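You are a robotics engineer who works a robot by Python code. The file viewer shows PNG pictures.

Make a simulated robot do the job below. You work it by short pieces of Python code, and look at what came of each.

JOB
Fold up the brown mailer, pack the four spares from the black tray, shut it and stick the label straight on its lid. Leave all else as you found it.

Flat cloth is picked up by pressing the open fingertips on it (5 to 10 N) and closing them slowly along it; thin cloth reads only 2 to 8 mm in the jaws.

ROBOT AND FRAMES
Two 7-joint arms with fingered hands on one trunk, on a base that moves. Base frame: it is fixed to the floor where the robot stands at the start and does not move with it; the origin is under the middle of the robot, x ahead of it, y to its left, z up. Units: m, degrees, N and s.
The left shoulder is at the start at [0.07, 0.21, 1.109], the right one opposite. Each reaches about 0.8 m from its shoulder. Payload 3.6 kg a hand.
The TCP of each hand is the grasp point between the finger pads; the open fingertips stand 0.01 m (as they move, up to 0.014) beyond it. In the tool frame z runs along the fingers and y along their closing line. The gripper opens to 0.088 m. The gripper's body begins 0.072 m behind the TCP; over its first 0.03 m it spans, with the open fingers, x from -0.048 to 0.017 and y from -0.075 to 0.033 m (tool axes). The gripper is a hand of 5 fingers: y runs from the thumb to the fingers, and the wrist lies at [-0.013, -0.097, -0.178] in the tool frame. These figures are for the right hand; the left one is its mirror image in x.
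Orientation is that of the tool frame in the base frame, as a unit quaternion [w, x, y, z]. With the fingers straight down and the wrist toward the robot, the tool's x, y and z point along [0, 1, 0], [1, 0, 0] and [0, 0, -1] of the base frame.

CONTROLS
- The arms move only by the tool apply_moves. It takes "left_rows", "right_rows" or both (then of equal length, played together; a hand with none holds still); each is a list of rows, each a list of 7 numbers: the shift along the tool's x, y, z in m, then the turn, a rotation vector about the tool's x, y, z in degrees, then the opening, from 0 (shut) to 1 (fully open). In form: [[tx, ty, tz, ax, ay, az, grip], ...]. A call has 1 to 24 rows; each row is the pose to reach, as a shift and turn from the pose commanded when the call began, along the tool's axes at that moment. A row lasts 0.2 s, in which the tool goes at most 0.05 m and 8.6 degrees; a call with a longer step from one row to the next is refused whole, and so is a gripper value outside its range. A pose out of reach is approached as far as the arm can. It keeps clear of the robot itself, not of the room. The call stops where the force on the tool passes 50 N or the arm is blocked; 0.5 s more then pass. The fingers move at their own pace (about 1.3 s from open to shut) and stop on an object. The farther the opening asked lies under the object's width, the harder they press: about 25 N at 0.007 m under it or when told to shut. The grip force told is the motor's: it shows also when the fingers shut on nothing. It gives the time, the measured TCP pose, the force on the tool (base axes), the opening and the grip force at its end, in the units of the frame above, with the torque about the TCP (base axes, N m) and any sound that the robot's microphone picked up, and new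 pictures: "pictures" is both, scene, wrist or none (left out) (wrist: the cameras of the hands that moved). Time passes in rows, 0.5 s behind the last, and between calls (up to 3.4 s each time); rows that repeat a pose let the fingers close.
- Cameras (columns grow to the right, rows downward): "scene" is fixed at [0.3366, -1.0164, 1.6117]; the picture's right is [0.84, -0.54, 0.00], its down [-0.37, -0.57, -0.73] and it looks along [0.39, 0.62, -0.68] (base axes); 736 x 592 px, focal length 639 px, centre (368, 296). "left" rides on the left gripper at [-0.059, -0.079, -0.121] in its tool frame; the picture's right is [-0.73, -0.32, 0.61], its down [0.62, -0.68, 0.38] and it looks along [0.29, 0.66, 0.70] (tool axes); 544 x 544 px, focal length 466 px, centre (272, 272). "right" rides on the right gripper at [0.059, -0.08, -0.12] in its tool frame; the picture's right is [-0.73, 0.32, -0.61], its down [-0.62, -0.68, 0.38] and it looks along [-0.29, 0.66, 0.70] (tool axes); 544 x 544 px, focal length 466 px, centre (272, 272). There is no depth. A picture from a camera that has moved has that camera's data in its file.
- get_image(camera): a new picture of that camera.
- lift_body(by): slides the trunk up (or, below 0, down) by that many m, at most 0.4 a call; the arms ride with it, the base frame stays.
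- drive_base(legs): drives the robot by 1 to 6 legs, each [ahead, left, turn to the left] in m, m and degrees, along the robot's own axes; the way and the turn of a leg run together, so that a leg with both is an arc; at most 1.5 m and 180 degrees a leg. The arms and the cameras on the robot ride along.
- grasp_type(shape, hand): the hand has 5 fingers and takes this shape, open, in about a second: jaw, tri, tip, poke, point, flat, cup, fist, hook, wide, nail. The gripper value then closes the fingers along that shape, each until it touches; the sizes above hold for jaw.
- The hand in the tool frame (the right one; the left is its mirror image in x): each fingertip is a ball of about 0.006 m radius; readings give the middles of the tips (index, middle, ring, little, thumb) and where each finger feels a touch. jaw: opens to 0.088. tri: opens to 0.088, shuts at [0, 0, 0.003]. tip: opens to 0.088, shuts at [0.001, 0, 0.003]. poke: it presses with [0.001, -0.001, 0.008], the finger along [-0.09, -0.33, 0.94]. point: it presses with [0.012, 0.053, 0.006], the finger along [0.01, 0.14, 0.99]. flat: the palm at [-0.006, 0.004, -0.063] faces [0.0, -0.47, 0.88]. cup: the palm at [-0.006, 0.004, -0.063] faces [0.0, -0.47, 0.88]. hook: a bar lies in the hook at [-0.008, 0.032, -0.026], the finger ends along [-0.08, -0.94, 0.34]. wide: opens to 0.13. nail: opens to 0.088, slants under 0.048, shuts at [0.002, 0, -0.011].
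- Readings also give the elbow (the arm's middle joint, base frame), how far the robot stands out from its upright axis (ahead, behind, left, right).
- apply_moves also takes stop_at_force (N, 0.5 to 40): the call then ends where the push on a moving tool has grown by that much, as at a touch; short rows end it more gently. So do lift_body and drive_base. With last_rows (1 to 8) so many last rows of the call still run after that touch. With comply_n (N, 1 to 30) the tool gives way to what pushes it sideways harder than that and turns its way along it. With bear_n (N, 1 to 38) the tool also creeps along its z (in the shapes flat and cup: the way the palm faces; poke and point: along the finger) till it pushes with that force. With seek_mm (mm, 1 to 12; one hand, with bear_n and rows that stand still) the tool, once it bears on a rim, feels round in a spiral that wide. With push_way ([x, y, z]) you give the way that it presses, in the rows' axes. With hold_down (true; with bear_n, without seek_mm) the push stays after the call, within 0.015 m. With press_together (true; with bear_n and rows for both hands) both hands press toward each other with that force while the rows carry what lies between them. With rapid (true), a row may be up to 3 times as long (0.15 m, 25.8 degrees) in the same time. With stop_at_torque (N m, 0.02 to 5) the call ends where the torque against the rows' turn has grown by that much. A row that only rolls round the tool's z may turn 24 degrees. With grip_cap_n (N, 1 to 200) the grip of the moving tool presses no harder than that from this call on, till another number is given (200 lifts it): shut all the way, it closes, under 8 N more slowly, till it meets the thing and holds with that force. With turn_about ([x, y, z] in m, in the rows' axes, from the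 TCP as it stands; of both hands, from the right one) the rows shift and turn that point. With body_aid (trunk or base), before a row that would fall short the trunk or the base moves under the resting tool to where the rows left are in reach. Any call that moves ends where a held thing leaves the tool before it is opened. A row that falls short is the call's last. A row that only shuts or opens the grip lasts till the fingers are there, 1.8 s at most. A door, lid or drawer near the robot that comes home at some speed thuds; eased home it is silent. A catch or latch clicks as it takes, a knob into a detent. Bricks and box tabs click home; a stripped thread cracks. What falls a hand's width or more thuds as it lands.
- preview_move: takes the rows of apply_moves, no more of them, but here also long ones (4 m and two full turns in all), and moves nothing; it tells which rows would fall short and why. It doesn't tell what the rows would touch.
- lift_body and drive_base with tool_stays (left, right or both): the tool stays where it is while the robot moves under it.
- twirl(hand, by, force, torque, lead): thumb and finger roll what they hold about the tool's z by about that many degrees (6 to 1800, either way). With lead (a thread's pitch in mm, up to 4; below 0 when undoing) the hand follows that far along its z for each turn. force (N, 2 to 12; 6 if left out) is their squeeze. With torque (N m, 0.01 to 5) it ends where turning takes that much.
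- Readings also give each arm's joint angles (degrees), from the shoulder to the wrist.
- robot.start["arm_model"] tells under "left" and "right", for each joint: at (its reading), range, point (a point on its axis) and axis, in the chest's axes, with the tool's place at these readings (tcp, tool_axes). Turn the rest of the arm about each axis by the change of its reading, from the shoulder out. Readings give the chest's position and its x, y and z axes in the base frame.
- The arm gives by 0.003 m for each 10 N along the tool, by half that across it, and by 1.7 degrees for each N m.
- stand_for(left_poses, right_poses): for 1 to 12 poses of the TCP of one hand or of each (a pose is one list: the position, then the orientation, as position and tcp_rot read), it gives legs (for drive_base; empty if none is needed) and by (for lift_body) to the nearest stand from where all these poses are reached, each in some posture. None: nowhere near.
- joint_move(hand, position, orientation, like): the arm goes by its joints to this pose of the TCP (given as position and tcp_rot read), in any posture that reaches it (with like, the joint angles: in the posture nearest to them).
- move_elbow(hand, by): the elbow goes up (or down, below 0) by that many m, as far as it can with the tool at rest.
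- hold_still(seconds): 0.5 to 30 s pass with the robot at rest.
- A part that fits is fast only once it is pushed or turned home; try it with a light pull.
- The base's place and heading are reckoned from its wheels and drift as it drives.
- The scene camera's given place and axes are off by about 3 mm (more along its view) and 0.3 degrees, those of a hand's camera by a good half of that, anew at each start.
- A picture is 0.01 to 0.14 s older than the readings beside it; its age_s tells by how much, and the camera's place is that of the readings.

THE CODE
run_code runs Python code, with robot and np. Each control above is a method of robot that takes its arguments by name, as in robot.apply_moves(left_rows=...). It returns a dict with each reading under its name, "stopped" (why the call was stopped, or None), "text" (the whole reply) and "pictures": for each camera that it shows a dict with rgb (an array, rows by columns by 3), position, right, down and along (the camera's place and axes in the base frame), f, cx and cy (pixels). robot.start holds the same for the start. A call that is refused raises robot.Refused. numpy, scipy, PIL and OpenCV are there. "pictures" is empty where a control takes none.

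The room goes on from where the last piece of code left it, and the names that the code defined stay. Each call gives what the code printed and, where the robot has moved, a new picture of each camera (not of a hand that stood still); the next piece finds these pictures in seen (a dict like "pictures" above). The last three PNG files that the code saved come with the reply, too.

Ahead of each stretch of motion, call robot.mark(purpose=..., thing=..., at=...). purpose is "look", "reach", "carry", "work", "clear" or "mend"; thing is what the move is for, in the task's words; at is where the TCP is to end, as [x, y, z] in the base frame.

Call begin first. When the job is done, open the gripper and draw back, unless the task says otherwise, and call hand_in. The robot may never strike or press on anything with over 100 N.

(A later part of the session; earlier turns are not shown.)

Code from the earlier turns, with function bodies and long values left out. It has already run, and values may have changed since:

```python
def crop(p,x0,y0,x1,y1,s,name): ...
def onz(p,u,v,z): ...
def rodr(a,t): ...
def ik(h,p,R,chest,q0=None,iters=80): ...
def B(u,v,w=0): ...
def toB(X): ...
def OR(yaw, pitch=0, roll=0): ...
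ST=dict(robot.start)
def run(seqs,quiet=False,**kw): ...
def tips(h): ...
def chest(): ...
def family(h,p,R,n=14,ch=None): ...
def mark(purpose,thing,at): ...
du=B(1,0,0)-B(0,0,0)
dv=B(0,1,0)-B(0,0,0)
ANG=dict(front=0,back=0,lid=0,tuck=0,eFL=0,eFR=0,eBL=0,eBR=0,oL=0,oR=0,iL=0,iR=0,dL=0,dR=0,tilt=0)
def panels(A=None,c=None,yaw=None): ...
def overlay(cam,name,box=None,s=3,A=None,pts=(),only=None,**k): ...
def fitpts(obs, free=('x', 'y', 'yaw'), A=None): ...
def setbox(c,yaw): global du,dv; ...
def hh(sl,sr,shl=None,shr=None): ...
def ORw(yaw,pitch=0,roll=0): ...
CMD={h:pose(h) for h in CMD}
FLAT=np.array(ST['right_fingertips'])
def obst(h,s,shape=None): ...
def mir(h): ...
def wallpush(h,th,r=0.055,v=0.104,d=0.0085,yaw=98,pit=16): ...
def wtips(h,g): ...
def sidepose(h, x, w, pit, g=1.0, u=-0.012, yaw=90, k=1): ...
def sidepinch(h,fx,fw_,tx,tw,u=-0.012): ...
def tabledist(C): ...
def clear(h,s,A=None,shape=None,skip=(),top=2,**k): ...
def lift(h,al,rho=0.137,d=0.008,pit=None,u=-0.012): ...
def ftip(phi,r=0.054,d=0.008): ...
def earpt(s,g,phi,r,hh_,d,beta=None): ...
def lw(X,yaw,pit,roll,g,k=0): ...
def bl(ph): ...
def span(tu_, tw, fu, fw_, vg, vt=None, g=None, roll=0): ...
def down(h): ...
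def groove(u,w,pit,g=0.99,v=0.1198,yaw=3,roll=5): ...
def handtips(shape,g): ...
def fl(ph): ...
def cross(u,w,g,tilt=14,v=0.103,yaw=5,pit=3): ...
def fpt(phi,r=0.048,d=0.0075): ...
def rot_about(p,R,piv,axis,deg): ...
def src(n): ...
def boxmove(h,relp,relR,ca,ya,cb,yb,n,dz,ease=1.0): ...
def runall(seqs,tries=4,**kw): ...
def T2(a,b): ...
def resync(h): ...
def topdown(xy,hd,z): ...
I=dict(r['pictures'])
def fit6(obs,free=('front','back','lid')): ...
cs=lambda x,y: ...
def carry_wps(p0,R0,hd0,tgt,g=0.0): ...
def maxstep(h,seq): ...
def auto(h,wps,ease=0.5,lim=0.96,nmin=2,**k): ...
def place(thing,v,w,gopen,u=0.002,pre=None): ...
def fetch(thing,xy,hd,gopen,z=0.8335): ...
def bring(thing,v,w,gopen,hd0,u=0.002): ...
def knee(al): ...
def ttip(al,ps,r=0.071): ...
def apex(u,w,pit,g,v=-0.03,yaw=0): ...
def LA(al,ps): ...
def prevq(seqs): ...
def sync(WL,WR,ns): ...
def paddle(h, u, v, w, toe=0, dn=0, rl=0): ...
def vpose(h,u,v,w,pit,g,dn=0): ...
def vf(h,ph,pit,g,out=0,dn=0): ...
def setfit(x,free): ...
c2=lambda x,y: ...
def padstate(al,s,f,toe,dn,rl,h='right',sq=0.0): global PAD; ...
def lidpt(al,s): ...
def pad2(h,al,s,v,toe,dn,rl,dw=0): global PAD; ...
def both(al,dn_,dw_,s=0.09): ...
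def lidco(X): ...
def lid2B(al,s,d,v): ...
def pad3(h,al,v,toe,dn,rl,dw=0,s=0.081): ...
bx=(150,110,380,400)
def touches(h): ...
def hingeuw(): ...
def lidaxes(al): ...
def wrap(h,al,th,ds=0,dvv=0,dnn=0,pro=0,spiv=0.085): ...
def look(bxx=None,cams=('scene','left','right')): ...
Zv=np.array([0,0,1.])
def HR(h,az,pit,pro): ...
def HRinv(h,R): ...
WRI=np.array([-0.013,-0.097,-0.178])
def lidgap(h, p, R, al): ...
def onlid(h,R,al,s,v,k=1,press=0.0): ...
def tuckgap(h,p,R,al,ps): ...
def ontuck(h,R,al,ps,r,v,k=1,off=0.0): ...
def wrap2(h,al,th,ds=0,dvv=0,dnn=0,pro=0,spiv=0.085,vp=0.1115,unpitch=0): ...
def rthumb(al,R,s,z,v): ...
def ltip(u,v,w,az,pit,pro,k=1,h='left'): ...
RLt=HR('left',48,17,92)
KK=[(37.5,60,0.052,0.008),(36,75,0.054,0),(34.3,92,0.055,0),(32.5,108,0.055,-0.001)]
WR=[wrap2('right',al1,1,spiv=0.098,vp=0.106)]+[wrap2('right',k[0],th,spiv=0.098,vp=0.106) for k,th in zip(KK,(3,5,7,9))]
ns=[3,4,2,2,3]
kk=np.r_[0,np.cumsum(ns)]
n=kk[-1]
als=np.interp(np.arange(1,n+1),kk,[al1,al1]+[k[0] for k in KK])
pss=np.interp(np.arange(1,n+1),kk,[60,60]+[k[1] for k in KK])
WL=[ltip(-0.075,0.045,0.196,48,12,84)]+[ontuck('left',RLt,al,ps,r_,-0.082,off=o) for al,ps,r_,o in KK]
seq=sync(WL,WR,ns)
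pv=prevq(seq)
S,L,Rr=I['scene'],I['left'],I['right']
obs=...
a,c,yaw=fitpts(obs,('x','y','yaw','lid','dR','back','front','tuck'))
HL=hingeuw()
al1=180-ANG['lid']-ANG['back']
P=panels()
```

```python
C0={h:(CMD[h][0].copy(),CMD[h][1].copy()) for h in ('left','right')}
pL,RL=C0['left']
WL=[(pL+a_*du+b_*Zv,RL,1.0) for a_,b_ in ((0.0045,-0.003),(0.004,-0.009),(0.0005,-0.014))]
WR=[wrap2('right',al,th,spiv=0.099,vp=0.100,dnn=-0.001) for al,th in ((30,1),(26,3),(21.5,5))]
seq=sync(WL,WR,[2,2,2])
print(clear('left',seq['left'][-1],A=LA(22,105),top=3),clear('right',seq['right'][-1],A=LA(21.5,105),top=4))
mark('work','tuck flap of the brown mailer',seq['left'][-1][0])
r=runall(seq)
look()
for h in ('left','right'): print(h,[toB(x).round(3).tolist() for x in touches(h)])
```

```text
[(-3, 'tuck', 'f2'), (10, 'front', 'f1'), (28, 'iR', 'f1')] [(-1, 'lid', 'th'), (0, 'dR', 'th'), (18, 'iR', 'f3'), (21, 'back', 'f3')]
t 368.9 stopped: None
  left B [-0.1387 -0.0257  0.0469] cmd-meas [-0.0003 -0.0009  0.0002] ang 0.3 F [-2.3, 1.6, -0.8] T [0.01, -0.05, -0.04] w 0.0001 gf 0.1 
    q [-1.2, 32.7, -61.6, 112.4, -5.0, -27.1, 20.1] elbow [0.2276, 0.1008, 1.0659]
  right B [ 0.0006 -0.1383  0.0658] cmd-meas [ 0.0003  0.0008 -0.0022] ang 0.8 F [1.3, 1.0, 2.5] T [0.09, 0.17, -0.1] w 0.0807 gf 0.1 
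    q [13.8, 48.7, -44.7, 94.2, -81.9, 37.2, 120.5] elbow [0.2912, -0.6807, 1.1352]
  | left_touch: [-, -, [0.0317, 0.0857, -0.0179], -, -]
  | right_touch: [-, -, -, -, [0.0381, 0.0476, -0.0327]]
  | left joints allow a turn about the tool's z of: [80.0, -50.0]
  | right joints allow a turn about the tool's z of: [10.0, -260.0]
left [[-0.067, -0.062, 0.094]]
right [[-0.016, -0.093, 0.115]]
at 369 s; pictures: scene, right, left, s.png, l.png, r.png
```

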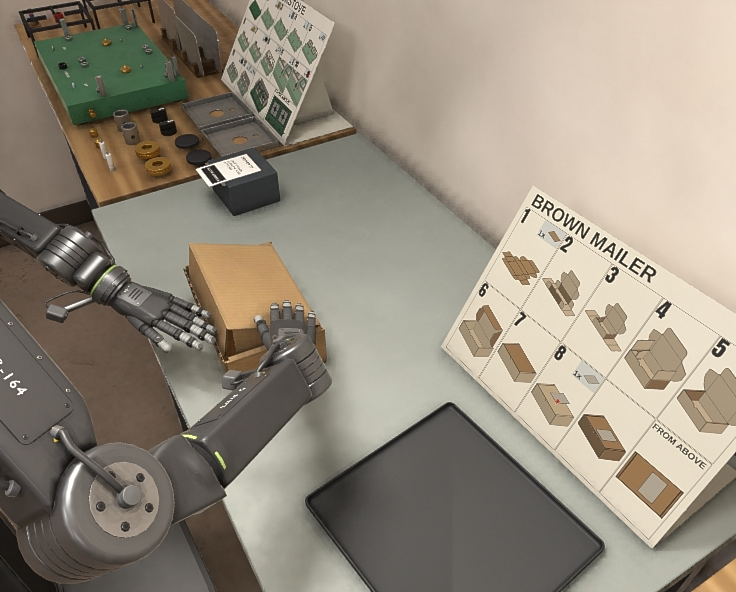

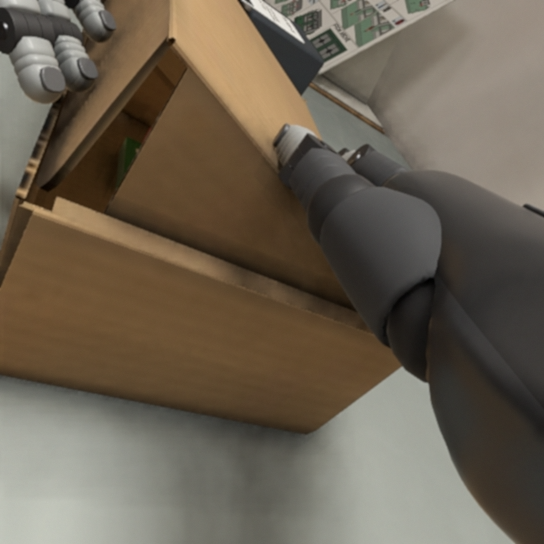

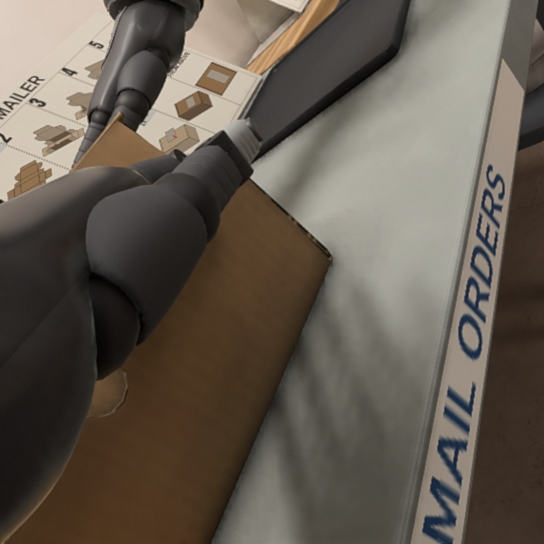

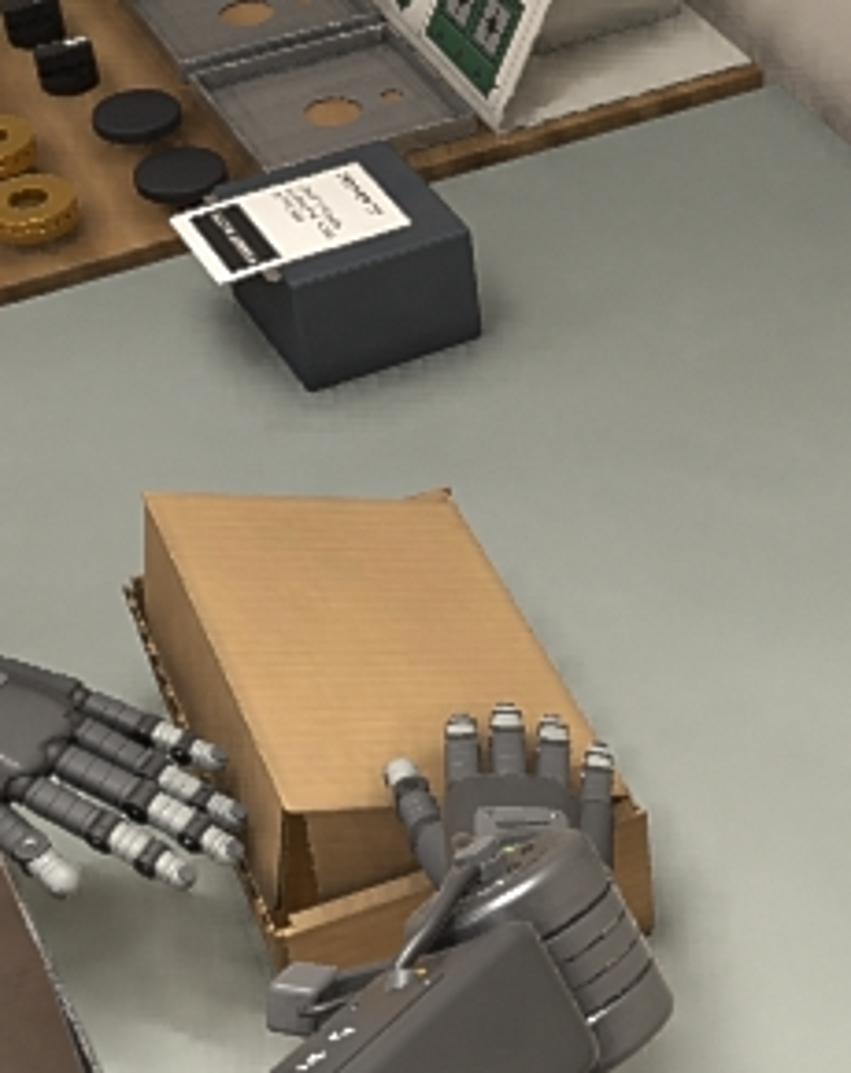

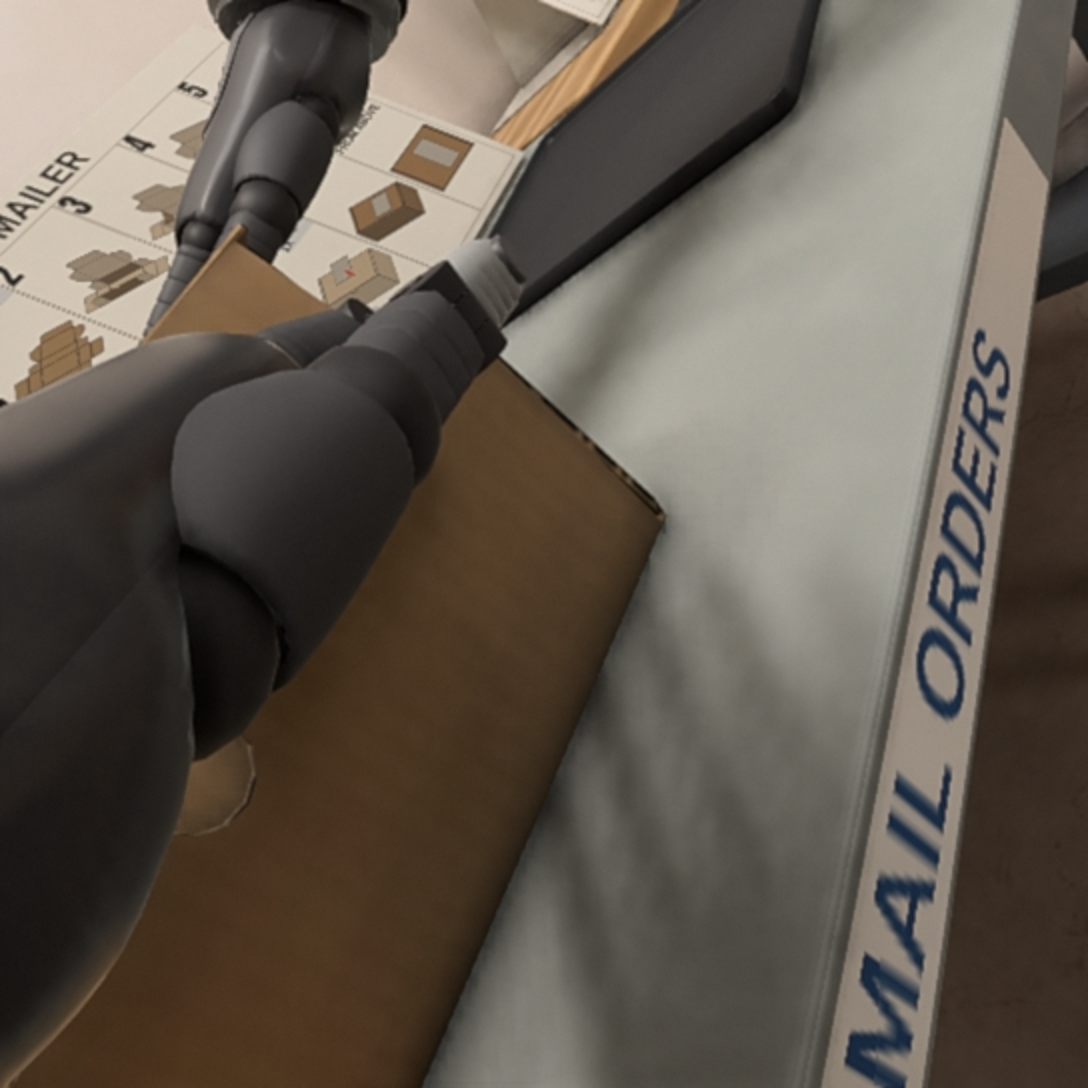

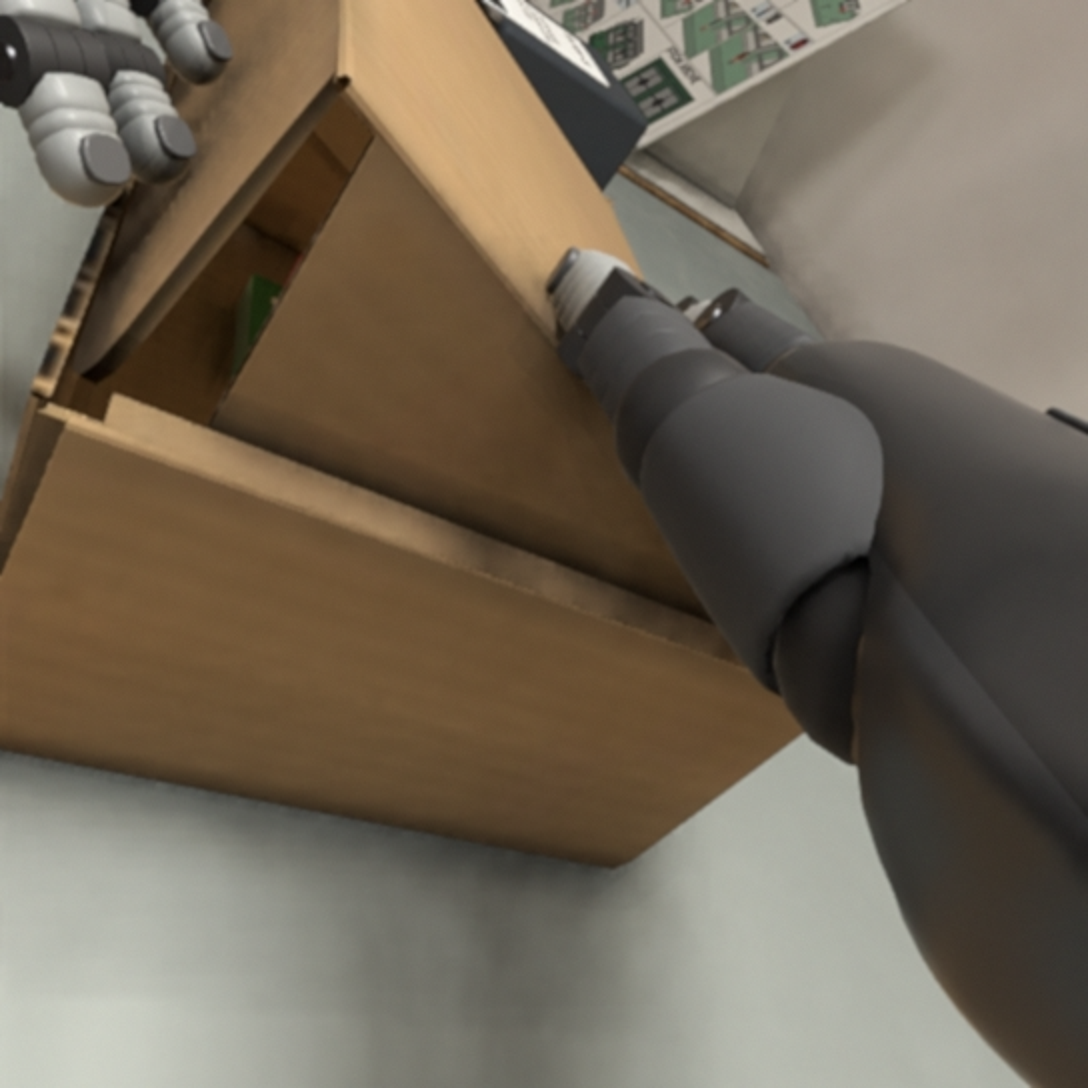

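```python
S,L,Rr=I['scene'],I['left'],I['right']
ANG.update(lid=68,tuck=103)
obs=[(S,'lid',2,*cs(143,492)),(S,'lid',1,*cs(289,808)),(S,'front',1,*cs(276,932)),(S,'front',6,*cs(125,590)),(S,'oL',2,*cs(449,490)),(S,'oR',2,*cs(646,811)),(S,'oR',3,*cs(654,932)),
(Rr,'lid',1,173,45),(Rr,'oR',3,309,433),(Rr,'front',1,19,201),(Rr,'tuck',0,171,39),(L,'front',0,331,259),(L,'tuck',0,120,120)]
a,c,yaw=fitpts(obs,('x','y','yaw','lid','back','front'))
ANG.update(a);setbox(c,yaw);HL=hingeuw();al1=180-ANG['lid']-ANG['back'];print(HL,al1)
for h in ('left','right'):
    print(h,'touch',[toB(x).round(4).tolist() for x in touches(h)],[lidco(x) for x in touches(h)]);print('   tips',[lidco(x) for x in tips(h)],HRinv(h,CMD[h][1]))
C0={h:(CMD[h][0].copy(),CMD[h][1].copy()) for h in ('left','right')}
for al,th,up in ((16,2,2),(10,4,5),(4,6,8),(0,7,10)):
    s=wrap2('right',al,th,spiv=0.098,vp=0.093,unpitch=up,ds=0.0);print(al,HRinv('right',s[1]),lidgap('right',s[0],s[1],al),clear('right',s,A=LA(al,95),skip=('lid','dR')),toB(s[0]+s[1]@WRI).round(3))
```

```text
{'x': np.float64(0.5861), 'y': np.float64(-0.2702), 'yaw': np.float64(-6.7492), 'lid': np.float64(68.4256), 'back': np.float64(90.6875), 'front': np.float64(85.6669)} res [-0.7  1.4 -1.3  2.9 -2.3  1.6 -0.8  0.1 -0.3  0.1 -1.4 -0.  -1.2  1.  -0.5  0.6  1.5  0.6  1.  -1.5  1.6 -0.7  0.4  1.1  1.  -0.9]
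[0.0756 0.077 ] 20.886951406856667
left touch [[-0.0707, -0.063, 0.0942]] [[0.143, 0.036, -0.063]]
   tips [[0.175, 0.049, -0.087], [0.156, 0.043, -0.08], [0.148, 0.041, -0.062], [0.15, 0.032, -0.036], [0.218, 0.059, -0.074]] [47.4 17.  92. ]
right touch [[-0.0193, -0.0935, 0.1154]] [[0.102, -0.002, -0.094]]
   tips [[0.065, -0.009, -0.07], [0.044, -0.013, -0.067], [0.03, -0.017, -0.081], [0.021, -0.024, -0.107], [0.099, -0.009, -0.098]] [73.2 20.3 82.2]
16 [72.6 21.3 85.8] (np.float64(-0.0019697627214417058), [('f0', np.float64(0.0), np.float64(0.064), np.float64(-0.068))], {'f0': 0.0, 'f1': 0.004, 'f2': 0.007, 'f3': 0.013, 'th': 0.001, 'palm': 9.002}) [(15, 'iR', 'f3'), (18, 'oR', 'f3')] [-0.026 -0.28   0.202]
10 [71.8 22.2 89.5] (np.float64(-0.004609066165512738), [('f0', np.float64(0.0), np.float64(0.064), np.float64(-0.068))], {'f0': 0.0, 'f1': 0.003, 'f2': 0.006, 'f3': 0.011, 'th': 0.004, 'palm': 9.005}) [(10, 'iR', 'f3'), (13, 'oR', 'f3')] [-0.032 -0.277  0.198]
4 [70.8 23.1 93.2] (np.float64(-0.007255428136807374), [('f0', np.float64(0.0), np.float64(0.064), np.float64(-0.068))], {'f0': 0.0, 'f1': 0.002, 'f2': 0.004, 'f3': 0.01, 'th': 0.007, 'palm': 9.007}) [(6, 'iR', 'f3'), (8, 'oR', 'f3')] [-0.037 -0.274  0.193]
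0 [70.1 23.3 95.7] (np.float64(-0.008872528003690365), [('f0', np.float64(0.0), np.float64(0.064), np.float64(-0.068))], {'f0': 0.0, 'f1': 0.001, 'f2': 0.003, 'f3': 0.009, 'th': 0.009, 'palm': 9.009}) [(1, 'iR', 'th'), (2, 'oR', 'th')] [-0.04  -0.272  0.189]
at 369 s; pictures: none, as the robot has not moved
```

```python
pL,RL=C0['left']
WL=[(pL-0.012*du+0.008*dv+0.009*Zv,RL,1.0),ltip(-0.088,-0.048,0.126,46,19,92),ltip(-0.062,-0.018,0.121,45,22,91),ltip(-0.057,-0.012,0.104,45,23,90)]
WR=[wrap2('right',al,th,spiv=0.099,vp=0.094,unpitch=up) for al,th,up in ((17.5,1,0),(13.5,2,-1),(10.5,3,-1.5),(8,4,-2))]
seq=sync(WL,WR,[2,2,2,2])
als=np.interp(np.arange(1,9),[0,2,4,6,8],[al1,17.5,13.5,10.5,8])
for i in range(8): print(i,clear('left',seq['left'][i],A=LA(als[i],90+als[i]/2+2)),clear('right',seq['right'][i],A=LA(als[i],95),top=3),hh(seq['left'][i],seq['right'][i]))
WL2=[ltip(-0.057,-0.012,0.078,45,23,90)];WR2=[wrap2('right',-0.5,6,spiv=0.099,vp=0.094,unpitch=-2)]
print(lidgap('right',*WR2[0][:2],0),clear('right',WR2[0],A=LA(0,90),top=4),lidgap('left',*WL2[0][:2],0))
print(maxstep('left',seq['left']),prevq({'left':seq['left']+WL2,'right':seq['right']+WR2}))
```

```text
0 [(7, 'tuck', 'f2'), (14, 'front', 'f2')] [(-1, 'lid', 'th'), (0, 'dR', 'th'), (18, 'iR', 'f3')] (66, 'f2', 'th')
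1 [(11, 'tuck', 'f2'), (19, 'lid', 'f3')] [(-1, 'lid', 'th'), (0, 'dR', 'th'), (17, 'iR', 'f3')] (69, 'f2', 'th')
2 [(9, 'lid', 'f2'), (9, 'tuck', 'f2')] [(-1, 'lid', 'th'), (0, 'dR', 'th'), (18, 'iR', 'f3')] (70, 'f1', 'th')
3 [(10, 'lid', 'f2'), (10, 'tuck', 'f2')] [(-1, 'lid', 'th'), (1, 'dR', 'th'), (18, 'iR', 'f3')] (73, 'f1', 'th')
4 [(8, 'lid', 'f1'), (8, 'tuck', 'f1')] [(-1, 'lid', 'th'), (1, 'dR', 'th'), (18, 'iR', 'f3')] (74, 'f1', 'th')
5 [(11, 'lid', 'f1'), (12, 'tuck', 'f0')] [(-1, 'lid', 'th'), (1, 'dR', 'th'), (17, 'iR', 'th')] (78, 'f1', 'th')
6 [(8, 'lid', 'f0'), (8, 'tuck', 'f0')] [(-1, 'lid', 'th'), (1, 'dR', 'th'), (15, 'iR', 'th')] (79, 'f1', 'th')
7 [(0, 'lid', 'f0'), (0, 'tuck', 'f0')] [(-1, 'lid', 'th'), (1, 'dR', 'th'), (13, 'iR', 'th')] (78, 'f1', 'f0')
(np.float64(-0.0020006081822816968), [('f0', np.float64(0.0), np.float64(0.065), np.float64(-0.068))], {'f0': 0.0, 'f1': 0.005, 'f2': 0.011, 'f3': 0.018, 'th': 0.0, 'palm': 9.002}) [(-2, 'lid', 'f0'), (0, 'iR', 'th'), (0, 'oR', 'th'), (1, 'dR', 'th')] (np.float64(-0.006494457098612454), [('f1', np.float64(0.0), np.float64(0.133), np.float64(-0.012))], {'f0': 0.001, 'f1': 0.0, 'f2': 0.001, 'f3': 0.005, 'th': 9.006, 'palm': 9.006})
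(np.float64(0.41601720496026096), np.float64(0.19886793892724008)) every row is in reach
at 369 s; pictures: scene
```

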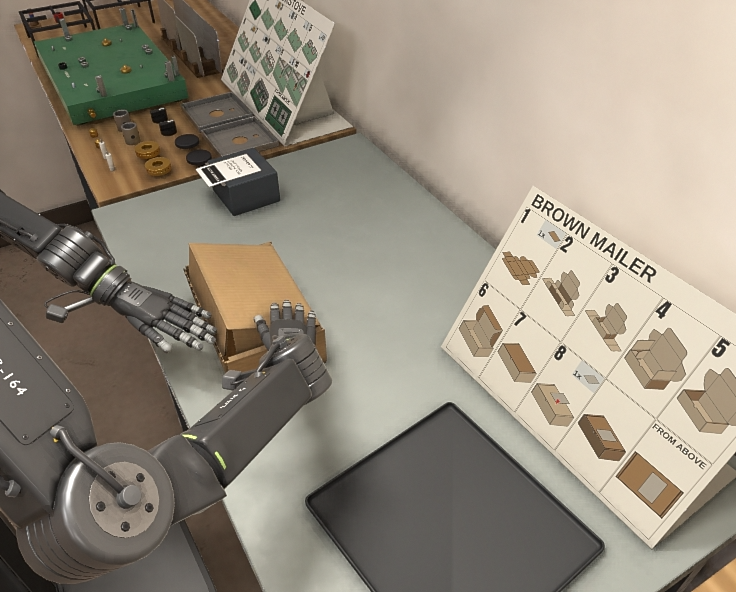

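```python
mark('work','lid of the brown mailer',WL2[0][0])
r=runall(seq)
if not r['stopped']:
    s2=sync(WL2,WR2,[6]);r=run(s2,stop_at_force=10)
look()
for h in ('left','right'): print(h,[toB(x).round(4).tolist() for x in touches(h)])
```

```text
t 371.1 stopped: None
  left B [-0.1209  0.0423  0.0663] cmd-meas [-0.0009 -0.002  -0.0008] ang 0.2 F [-1.5, -0.5, 1.4] T [-0.03, 0.02, -0.01] w 0.0001 gf 0.0 
    q [4.7, 43.4, -59.9, 118.6, 8.7, -32.3, 20.8] elbow [0.2564, 0.1502, 1.1013]
  right B [ 0.0041 -0.1409  0.0526] cmd-meas [ 0.0009  0.0003 -0.0019] ang 0.7 F [-0.2, 0.1, 2.3] T [0.08, 0.04, 0.05] w 0.0807 gf 0.1 
    q [9.3, 48.9, -44.6, 97.1, -89.3, 26.3, 112.1] elbow [0.2726, -0.6806, 1.1291]
  | left_touch: [-, [0.0079, 0.0875, -0.0104], -, -, -]
  | right_touch: [-, -, -, -, [0.0394, 0.0489, -0.0336]]
  | left joints allow a turn about the tool's z of: [50.0, -80.0]
  | right joints allow a turn about the tool's z of: [10.0, -250.0]
t 373.0 stopped: None
  left B [-0.1212  0.0408  0.0399] cmd-meas [-0.0004 -0.0005 -0.0004] ang 0.7 F [-0.2, 0.0, 3.5] T [-0.13, -0.15, 0.01] w 0.0001 gf 0.1 
    q [3.6, 41.5, -60.2, 113.2, 7.2, -27.9, 20.2] elbow [0.2481, 0.1405, 1.0931]
  right B [ 0.0086 -0.1436  0.0432] cmd-meas [ 0.0012  0.0019 -0.001 ] ang 0.4 F [-0.3, 0.0, 0.5] T [0.0, 0.01, -0.01] w 0.0807 gf 0.1 
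    q [6.4, 48.0, -44.3, 97.1, -92.0, 19.5, 104.8] elbow [0.2616, -0.6803, 1.1251]
  | left_touch: [-, [0.0087, 0.0897, -0.0128], -, -, -]
  | left joints allow a turn about the tool's z of: [60.0, -70.0]
  | right joints allow a turn about the tool's z of: [70.0, -230.0]
left [[-0.0559, -0.0121, 0.0749]]
right []
at 373 s; pictures: scene, right, left, s.png, l.png, r.png
```

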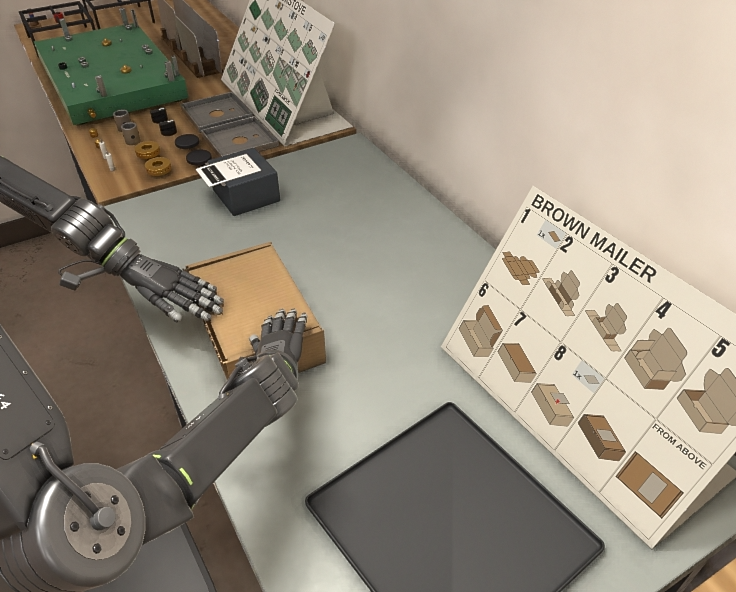

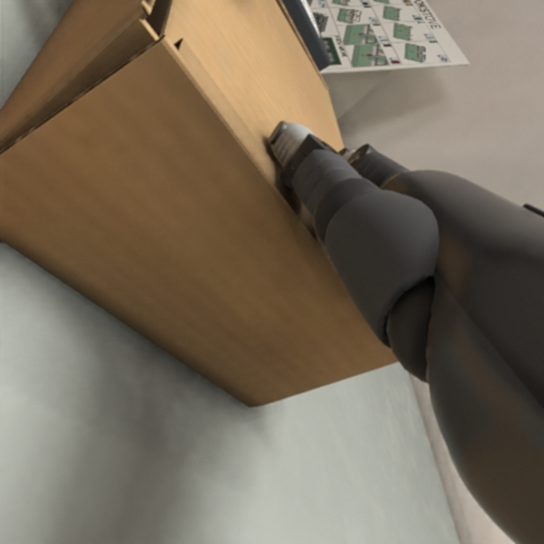

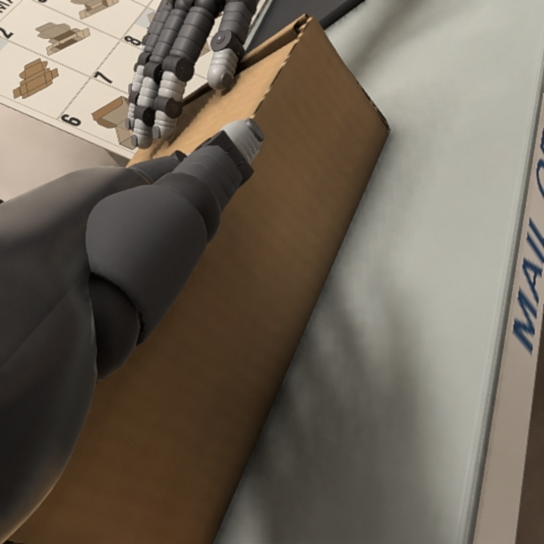

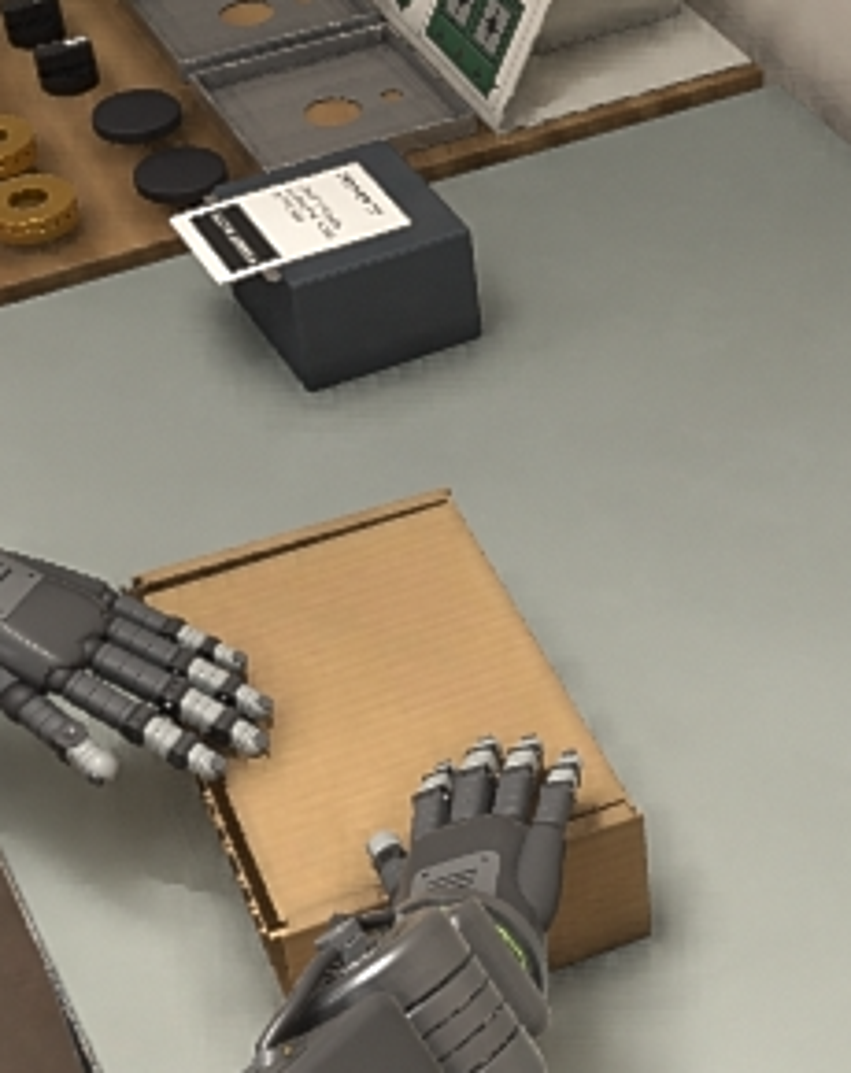

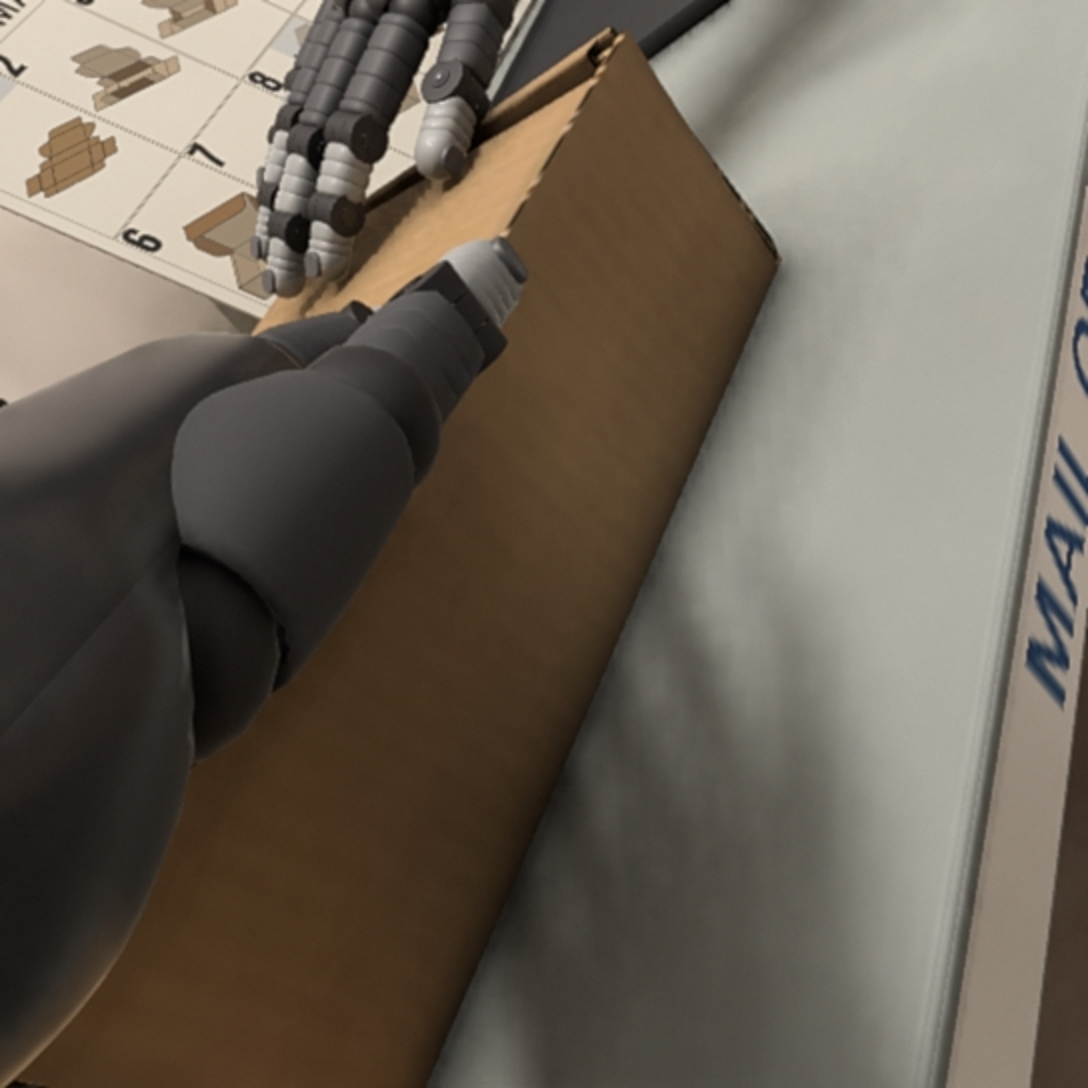

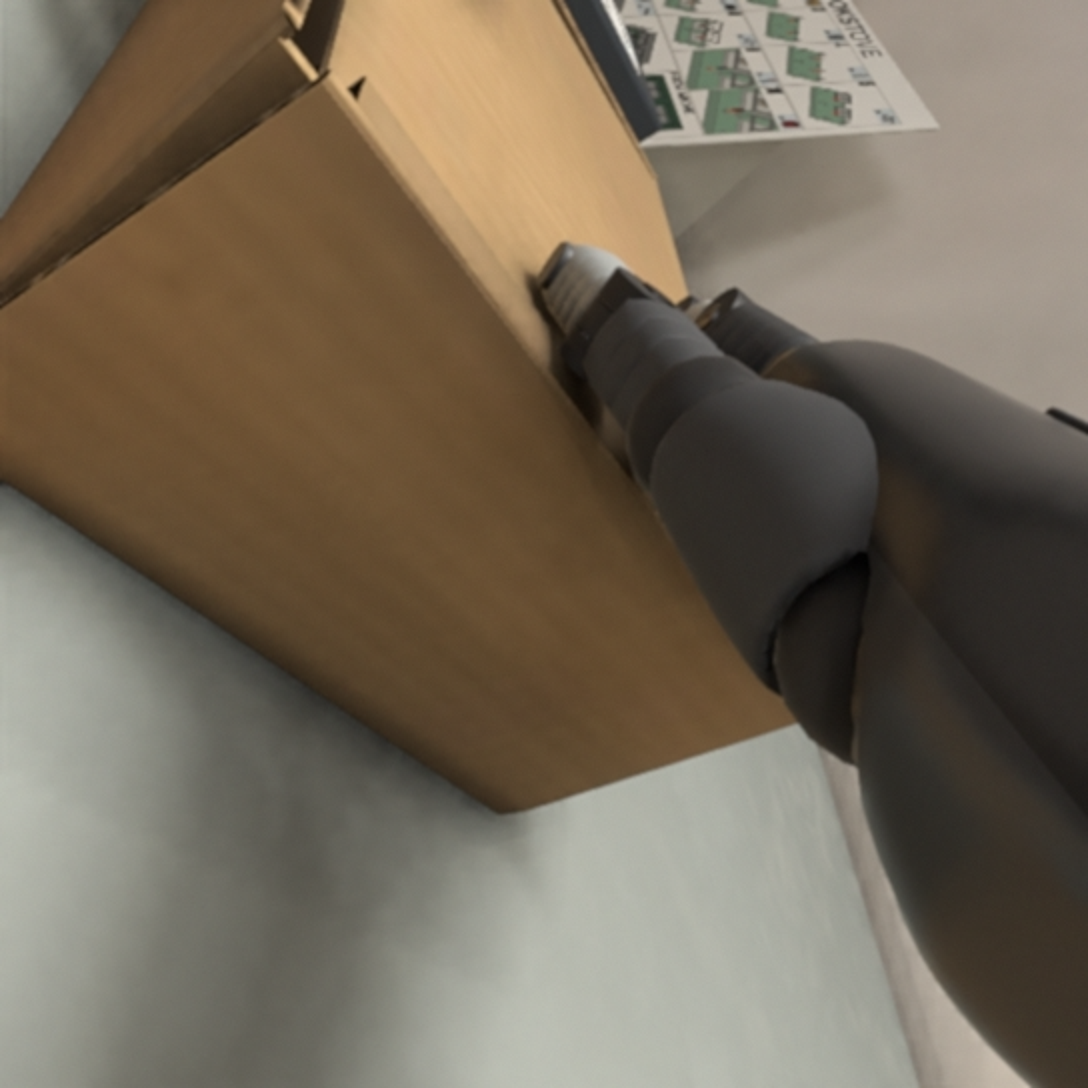

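```python
ANG.update(lid=89.5,tuck=88);al1=0
for az in (0,15,30,45):
    print('az',az)
    R=ORw(180-az,-90);print('  pick');family('left',np.array([0.667,0.118,0.897]),R,n=10)
    R=OR(180,-90+19)@rodr(np.array([0,1.,0]),np.radians(az))
    print('  place',(R@[0,0,1]).round(2));family('left',B(-0.040,-0.016,0.112),R,n=10)
print(ST['left_joint angles'])
crop(I['scene'],185,135,295,225,9,'s.png')
```

```text
az 0
  pick
    [ 20.  60. -65.  90. -23. -27. -81.] m54 elbow [0.2896 0.2124 1.1795]
    [  1.  -6.  35.  90.  32. -47. 129.] m17 elbow [ 0.2498 -0.0584  1.034 ]
    [  -7.   13.   13.   90. -148.   35.  -22.] m16 elbow [0.2088 0.0364 1.0417]
    [ 23.  61. -68.  90. 155.  28. 101.] m9 elbow [0.2943 0.2137 1.1836]
  place [ 0.94 -0.11 -0.33]
az 15
  pick
    [ 20.  63. -64.  85. -44.  -8. -68.] m59 elbow [0.2861 0.2201 1.1906]
    [  -6.   42.  -13.   85. -117.   20.  -26.] m47 elbow [0.222  0.1607 1.1067]
  place [ 0.88 -0.36 -0.31]
    [  41.   24.  -94.  113.    7.  -73. -101.] m8 elbow [0.4084 0.0582 1.1189]
    [-24. -23. -22. 113. -17. -63. 168.] m0 elbow [ 0.129  -0.1708  1.0752]
az 30
  pick
    [  6.  55. -35.  75. -56.  20. -78.] m61 elbow [0.2628 0.2022 1.1556]
    [ -3.  34.   2.  75.  85. -42. 113.] m39 elbow [0.236  0.1324 1.0856]
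    [  53.   63. -109.   75. -125.  -19.   20.] m38 elbow [0.3409 0.2212 1.2339]
    [  71.    6.  140.   75.  143.   81. -148.] m0 elbow [0.4968 0.0097 1.2193]
  place [ 0.75 -0.59 -0.28]
    [  47.   31.  -98.  115.   13.  -55. -110.] m26 elbow [0.4172 0.0937 1.1472]
    [-19. -15. -18. 115.   3. -70. 156.] m8 elbow [ 0.1487 -0.13    1.0533]
az 45
  pick
    [ 14.  52. -36.  62. -51.  41. -95.] m40 elbow [0.2892 0.1922 1.1511]
    [  7.  39.  -5.  62.  98. -55.  93.] m26 elbow [0.2749 0.1491 1.1039]
  place [ 0.58 -0.78 -0.23]
    [  58.   35. -109.  112.   20.  -34. -117.] m32 elbow [0.4403 0.111  1.1901]
    [  20.   33.  -64.  112. -147.   50.   19.] m17 elbow [0.3242 0.1026 1.0887]
    [-10.   1. -22. 112.  26. -73. 155.] m8 elbow [ 0.1935 -0.0455  1.0328]
[3.6, 41.5, -60.2, 113.2, 7.2, -27.9, 20.2]
at 373 s; pictures: s.png
```

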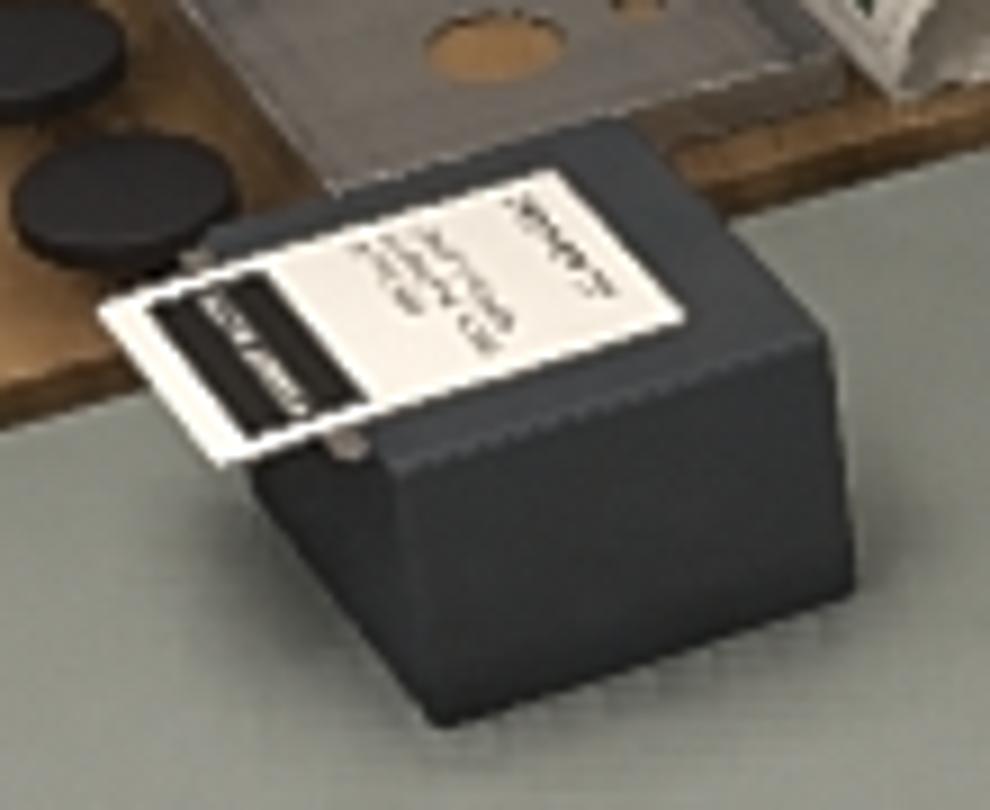

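```python
AZ=30
RP=ORw(180-AZ,-90)
print(HRinv('left',RP),HRinv('left',CMD['left'][1]))
S=I['scene'];cz=lambda x,y:(185+x/9,135+y/9)
for nme,(x,y),z in (('nearL',(99,307),0.896),('nearR',(219,466),0.896),('farL',(553,169),0.896),('farR',(686,318),0.896),('barR',(345,443),0.891),('barL',(197,260),0.891),('topFR',(392,467),0.895),('botFR',(440,727),0.819),('topBR',(826,333),0.895),('botBR',(855,592),0.819)):
    print(nme,onz(S,*cz(x,y),z))
wl=WRI*mir('left')
w0=CMD['left'][0]+CMD['left'][1]@wl
PP=np.array([0.671,0.125,0.897])-0.06*RP[:,2]+[0,0,0.02];w1=PP+RP@wl
print(w0,w1)
a0=HRinv('left',CMD['left'][1]);a1=HRinv('left',RP);a1[2]%=360
def lpath(t):
    u=np.clip((t-0.04)/0.96,0,1);a=a0+(a1-a0)*u;R=HR('left',*a)
    b=np.clip((t-0.05)/0.95,0,1);b=b*b*(3-2*b)*0.6+0.4*b
    w=w0+(w1-w0)*b+Zv*0.075*np.sin(np.pi*t**0.6)
    return w-R@wl,R,1.0
N=26
SL=[lpath(i/N) for i in range(1,N+1)]
q=ST['left_joint angles']
for i,s in enumerate(SL):
    q,e,m=ik('left',s[0],s[1],chest(),q)
    if i%2==0 or i==N-1: print(i,np.round(q),'m%.0f'%m,clear('left',s,shape='flat',top=1),clear('left',s,shape='jaw',top=1),obst('left',s,'jaw'))
print(maxstep('left',SL));print(prevq({'left':SL}))
```

```text
[ 23.3  53.  -90. ] [45. 23. 90.]
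nearL [0.6574 0.1512 0.896 ]
nearR [0.6553 0.074  0.896 ]
farL [0.7721 0.1511 0.896 ]
farR [0.77   0.0736 0.896 ]
barR [0.6851 0.075  0.891 ]
barL [0.6868 0.1665 0.891 ]
topFR [0.6882 0.0543 0.895 ]
botFR [0.6908 0.0605 0.819 ]
topBR [0.795  0.0518 0.895 ]
botBR [0.7974 0.0576 0.819 ]
[ 0.3954 -0.1002  1.0092] [0.4584 0.2327 1.014 ]
0 [  5.  43. -59. 119.  10. -34.  20.] m25 [(26, 'lid', 'f1')] [(-3, 'front', 'f1')] (288, 'label', 'wrist')
2 [  6.  46. -58. 124.   6. -40.  12.] m20 [(39, 'lid', 'f0')] [(13, 'front', 'f0')] (282, 'label', 'th')
4 [  6.  51. -56. 127.   3. -42.   4.] m17 [(40, 'lid', 'f0')] [(19, 'lid', 'f0')] (234, 'label', 'th')
6 [  6.  56. -55. 127.   1. -42.  -5.] m17 [(35, 'lid', 'f0')] [(19, 'iL', 'f0')] (187, 'label', 'th')
8 [  6.  61. -54. 126.  -2. -39. -13.] m18 [(26, 'oL', 'f0')] [(42, 'oL', 'f0')] (146, 'label', 'th')
10 [  6.  66. -53. 124.  -6. -34. -19.] m20 [(48, 'oL', 'f1')] [(84, 'oL', 'f0')] (115, 'label', 'th')
12 [  6.  71. -53. 120. -12. -28. -24.] m24 [(84, 'oL', 'f1')] [(98, 'table', 'f0')] (101, 'label', 'th')
14 [  6.  74. -53. 116. -21. -22. -27.] m28 [(79, 'table', 'f0')] [(95, 'table', 'f0')] (70, 'label', 'f0')
16 [  6.  75. -52. 110. -34. -15. -27.] m34 [(68, 'table', 'f0')] [(90, 'table', 'f0')] (43, 'label', 'f0')
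18 [  1.  75. -46. 103. -54.  -9. -21.] m41 [(56, 'table', 'f0')] [(83, 'table', 'f0')] (32, 'label', 'f0')
20 [-12.  68. -27.  97. -43.   3. -51.] m47 [(43, 'table', 'f1')] [(74, 'table', 'f0')] (25, 'label', 'f0')
22 [-12.  65. -23.  90. -43.  12. -67.] m54 [(27, 'table', 'f1')] [(63, 'table', 'f0')] (23, 'label', 'f0')
24 [-11.  62. -21.  85. -48.  19. -78.] m55 [(11, 'table', 'f1')] [(50, 'table', 'f0')] (29, 'label', 'f0')
25 [-10.  61. -20.  82. -51.  23. -84.] m56 [(3, 'table', 'f1')] [(42, 'table', 'f0')] (35, 'label', 'f0')
(np.float64(0.6454175294867315), np.float64(0.8135650182590402))
every row is in reach
at 373 s; pictures: scene
```

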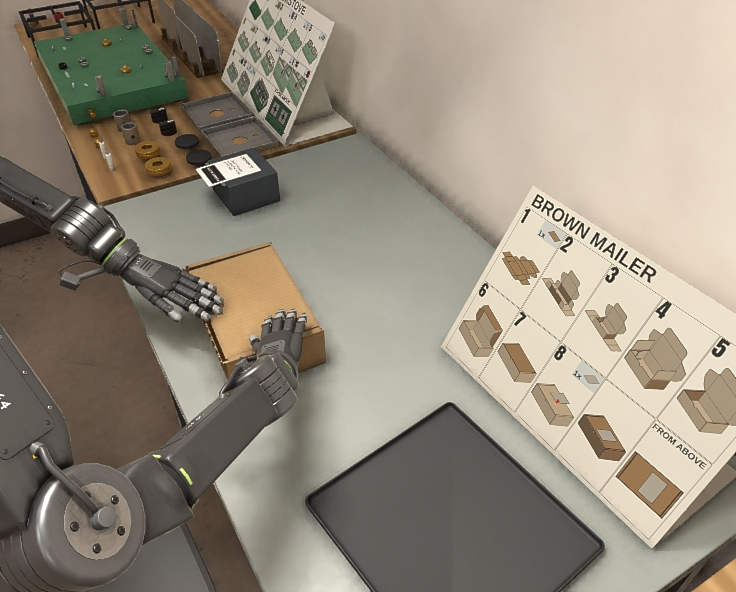

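```python
mark('reach','label',np.array([0.671,0.125,0.897]))
r=run({'left':SL[:11]})
print([l for l in r['text'].split('\n') if 'touch' in l],ST['right_ft_force'])
look(cams=('scene','right'))
```

```text
t 375.8 stopped: None
  left B [-0.0526  0.2542  0.123 ] cmd-meas [ 0.0004 -0.0012  0.0017] ang 0.3 F [-0.4, 0.9, 0.4] T [0.0, 0.02, -0.03] w 0.0807 gf 0.1 
    q [15.1, 69.2, -64.4, 124.2, -11.8, -33.7, -10.3] elbow [0.2654, 0.2341, 1.2157]
  | left joints allow a turn about the tool's z of: [120.0, -200.0]
[] [0.4, 0.3, 0.0]
at 376 s; pictures: scene, left, s.png, r.png
```

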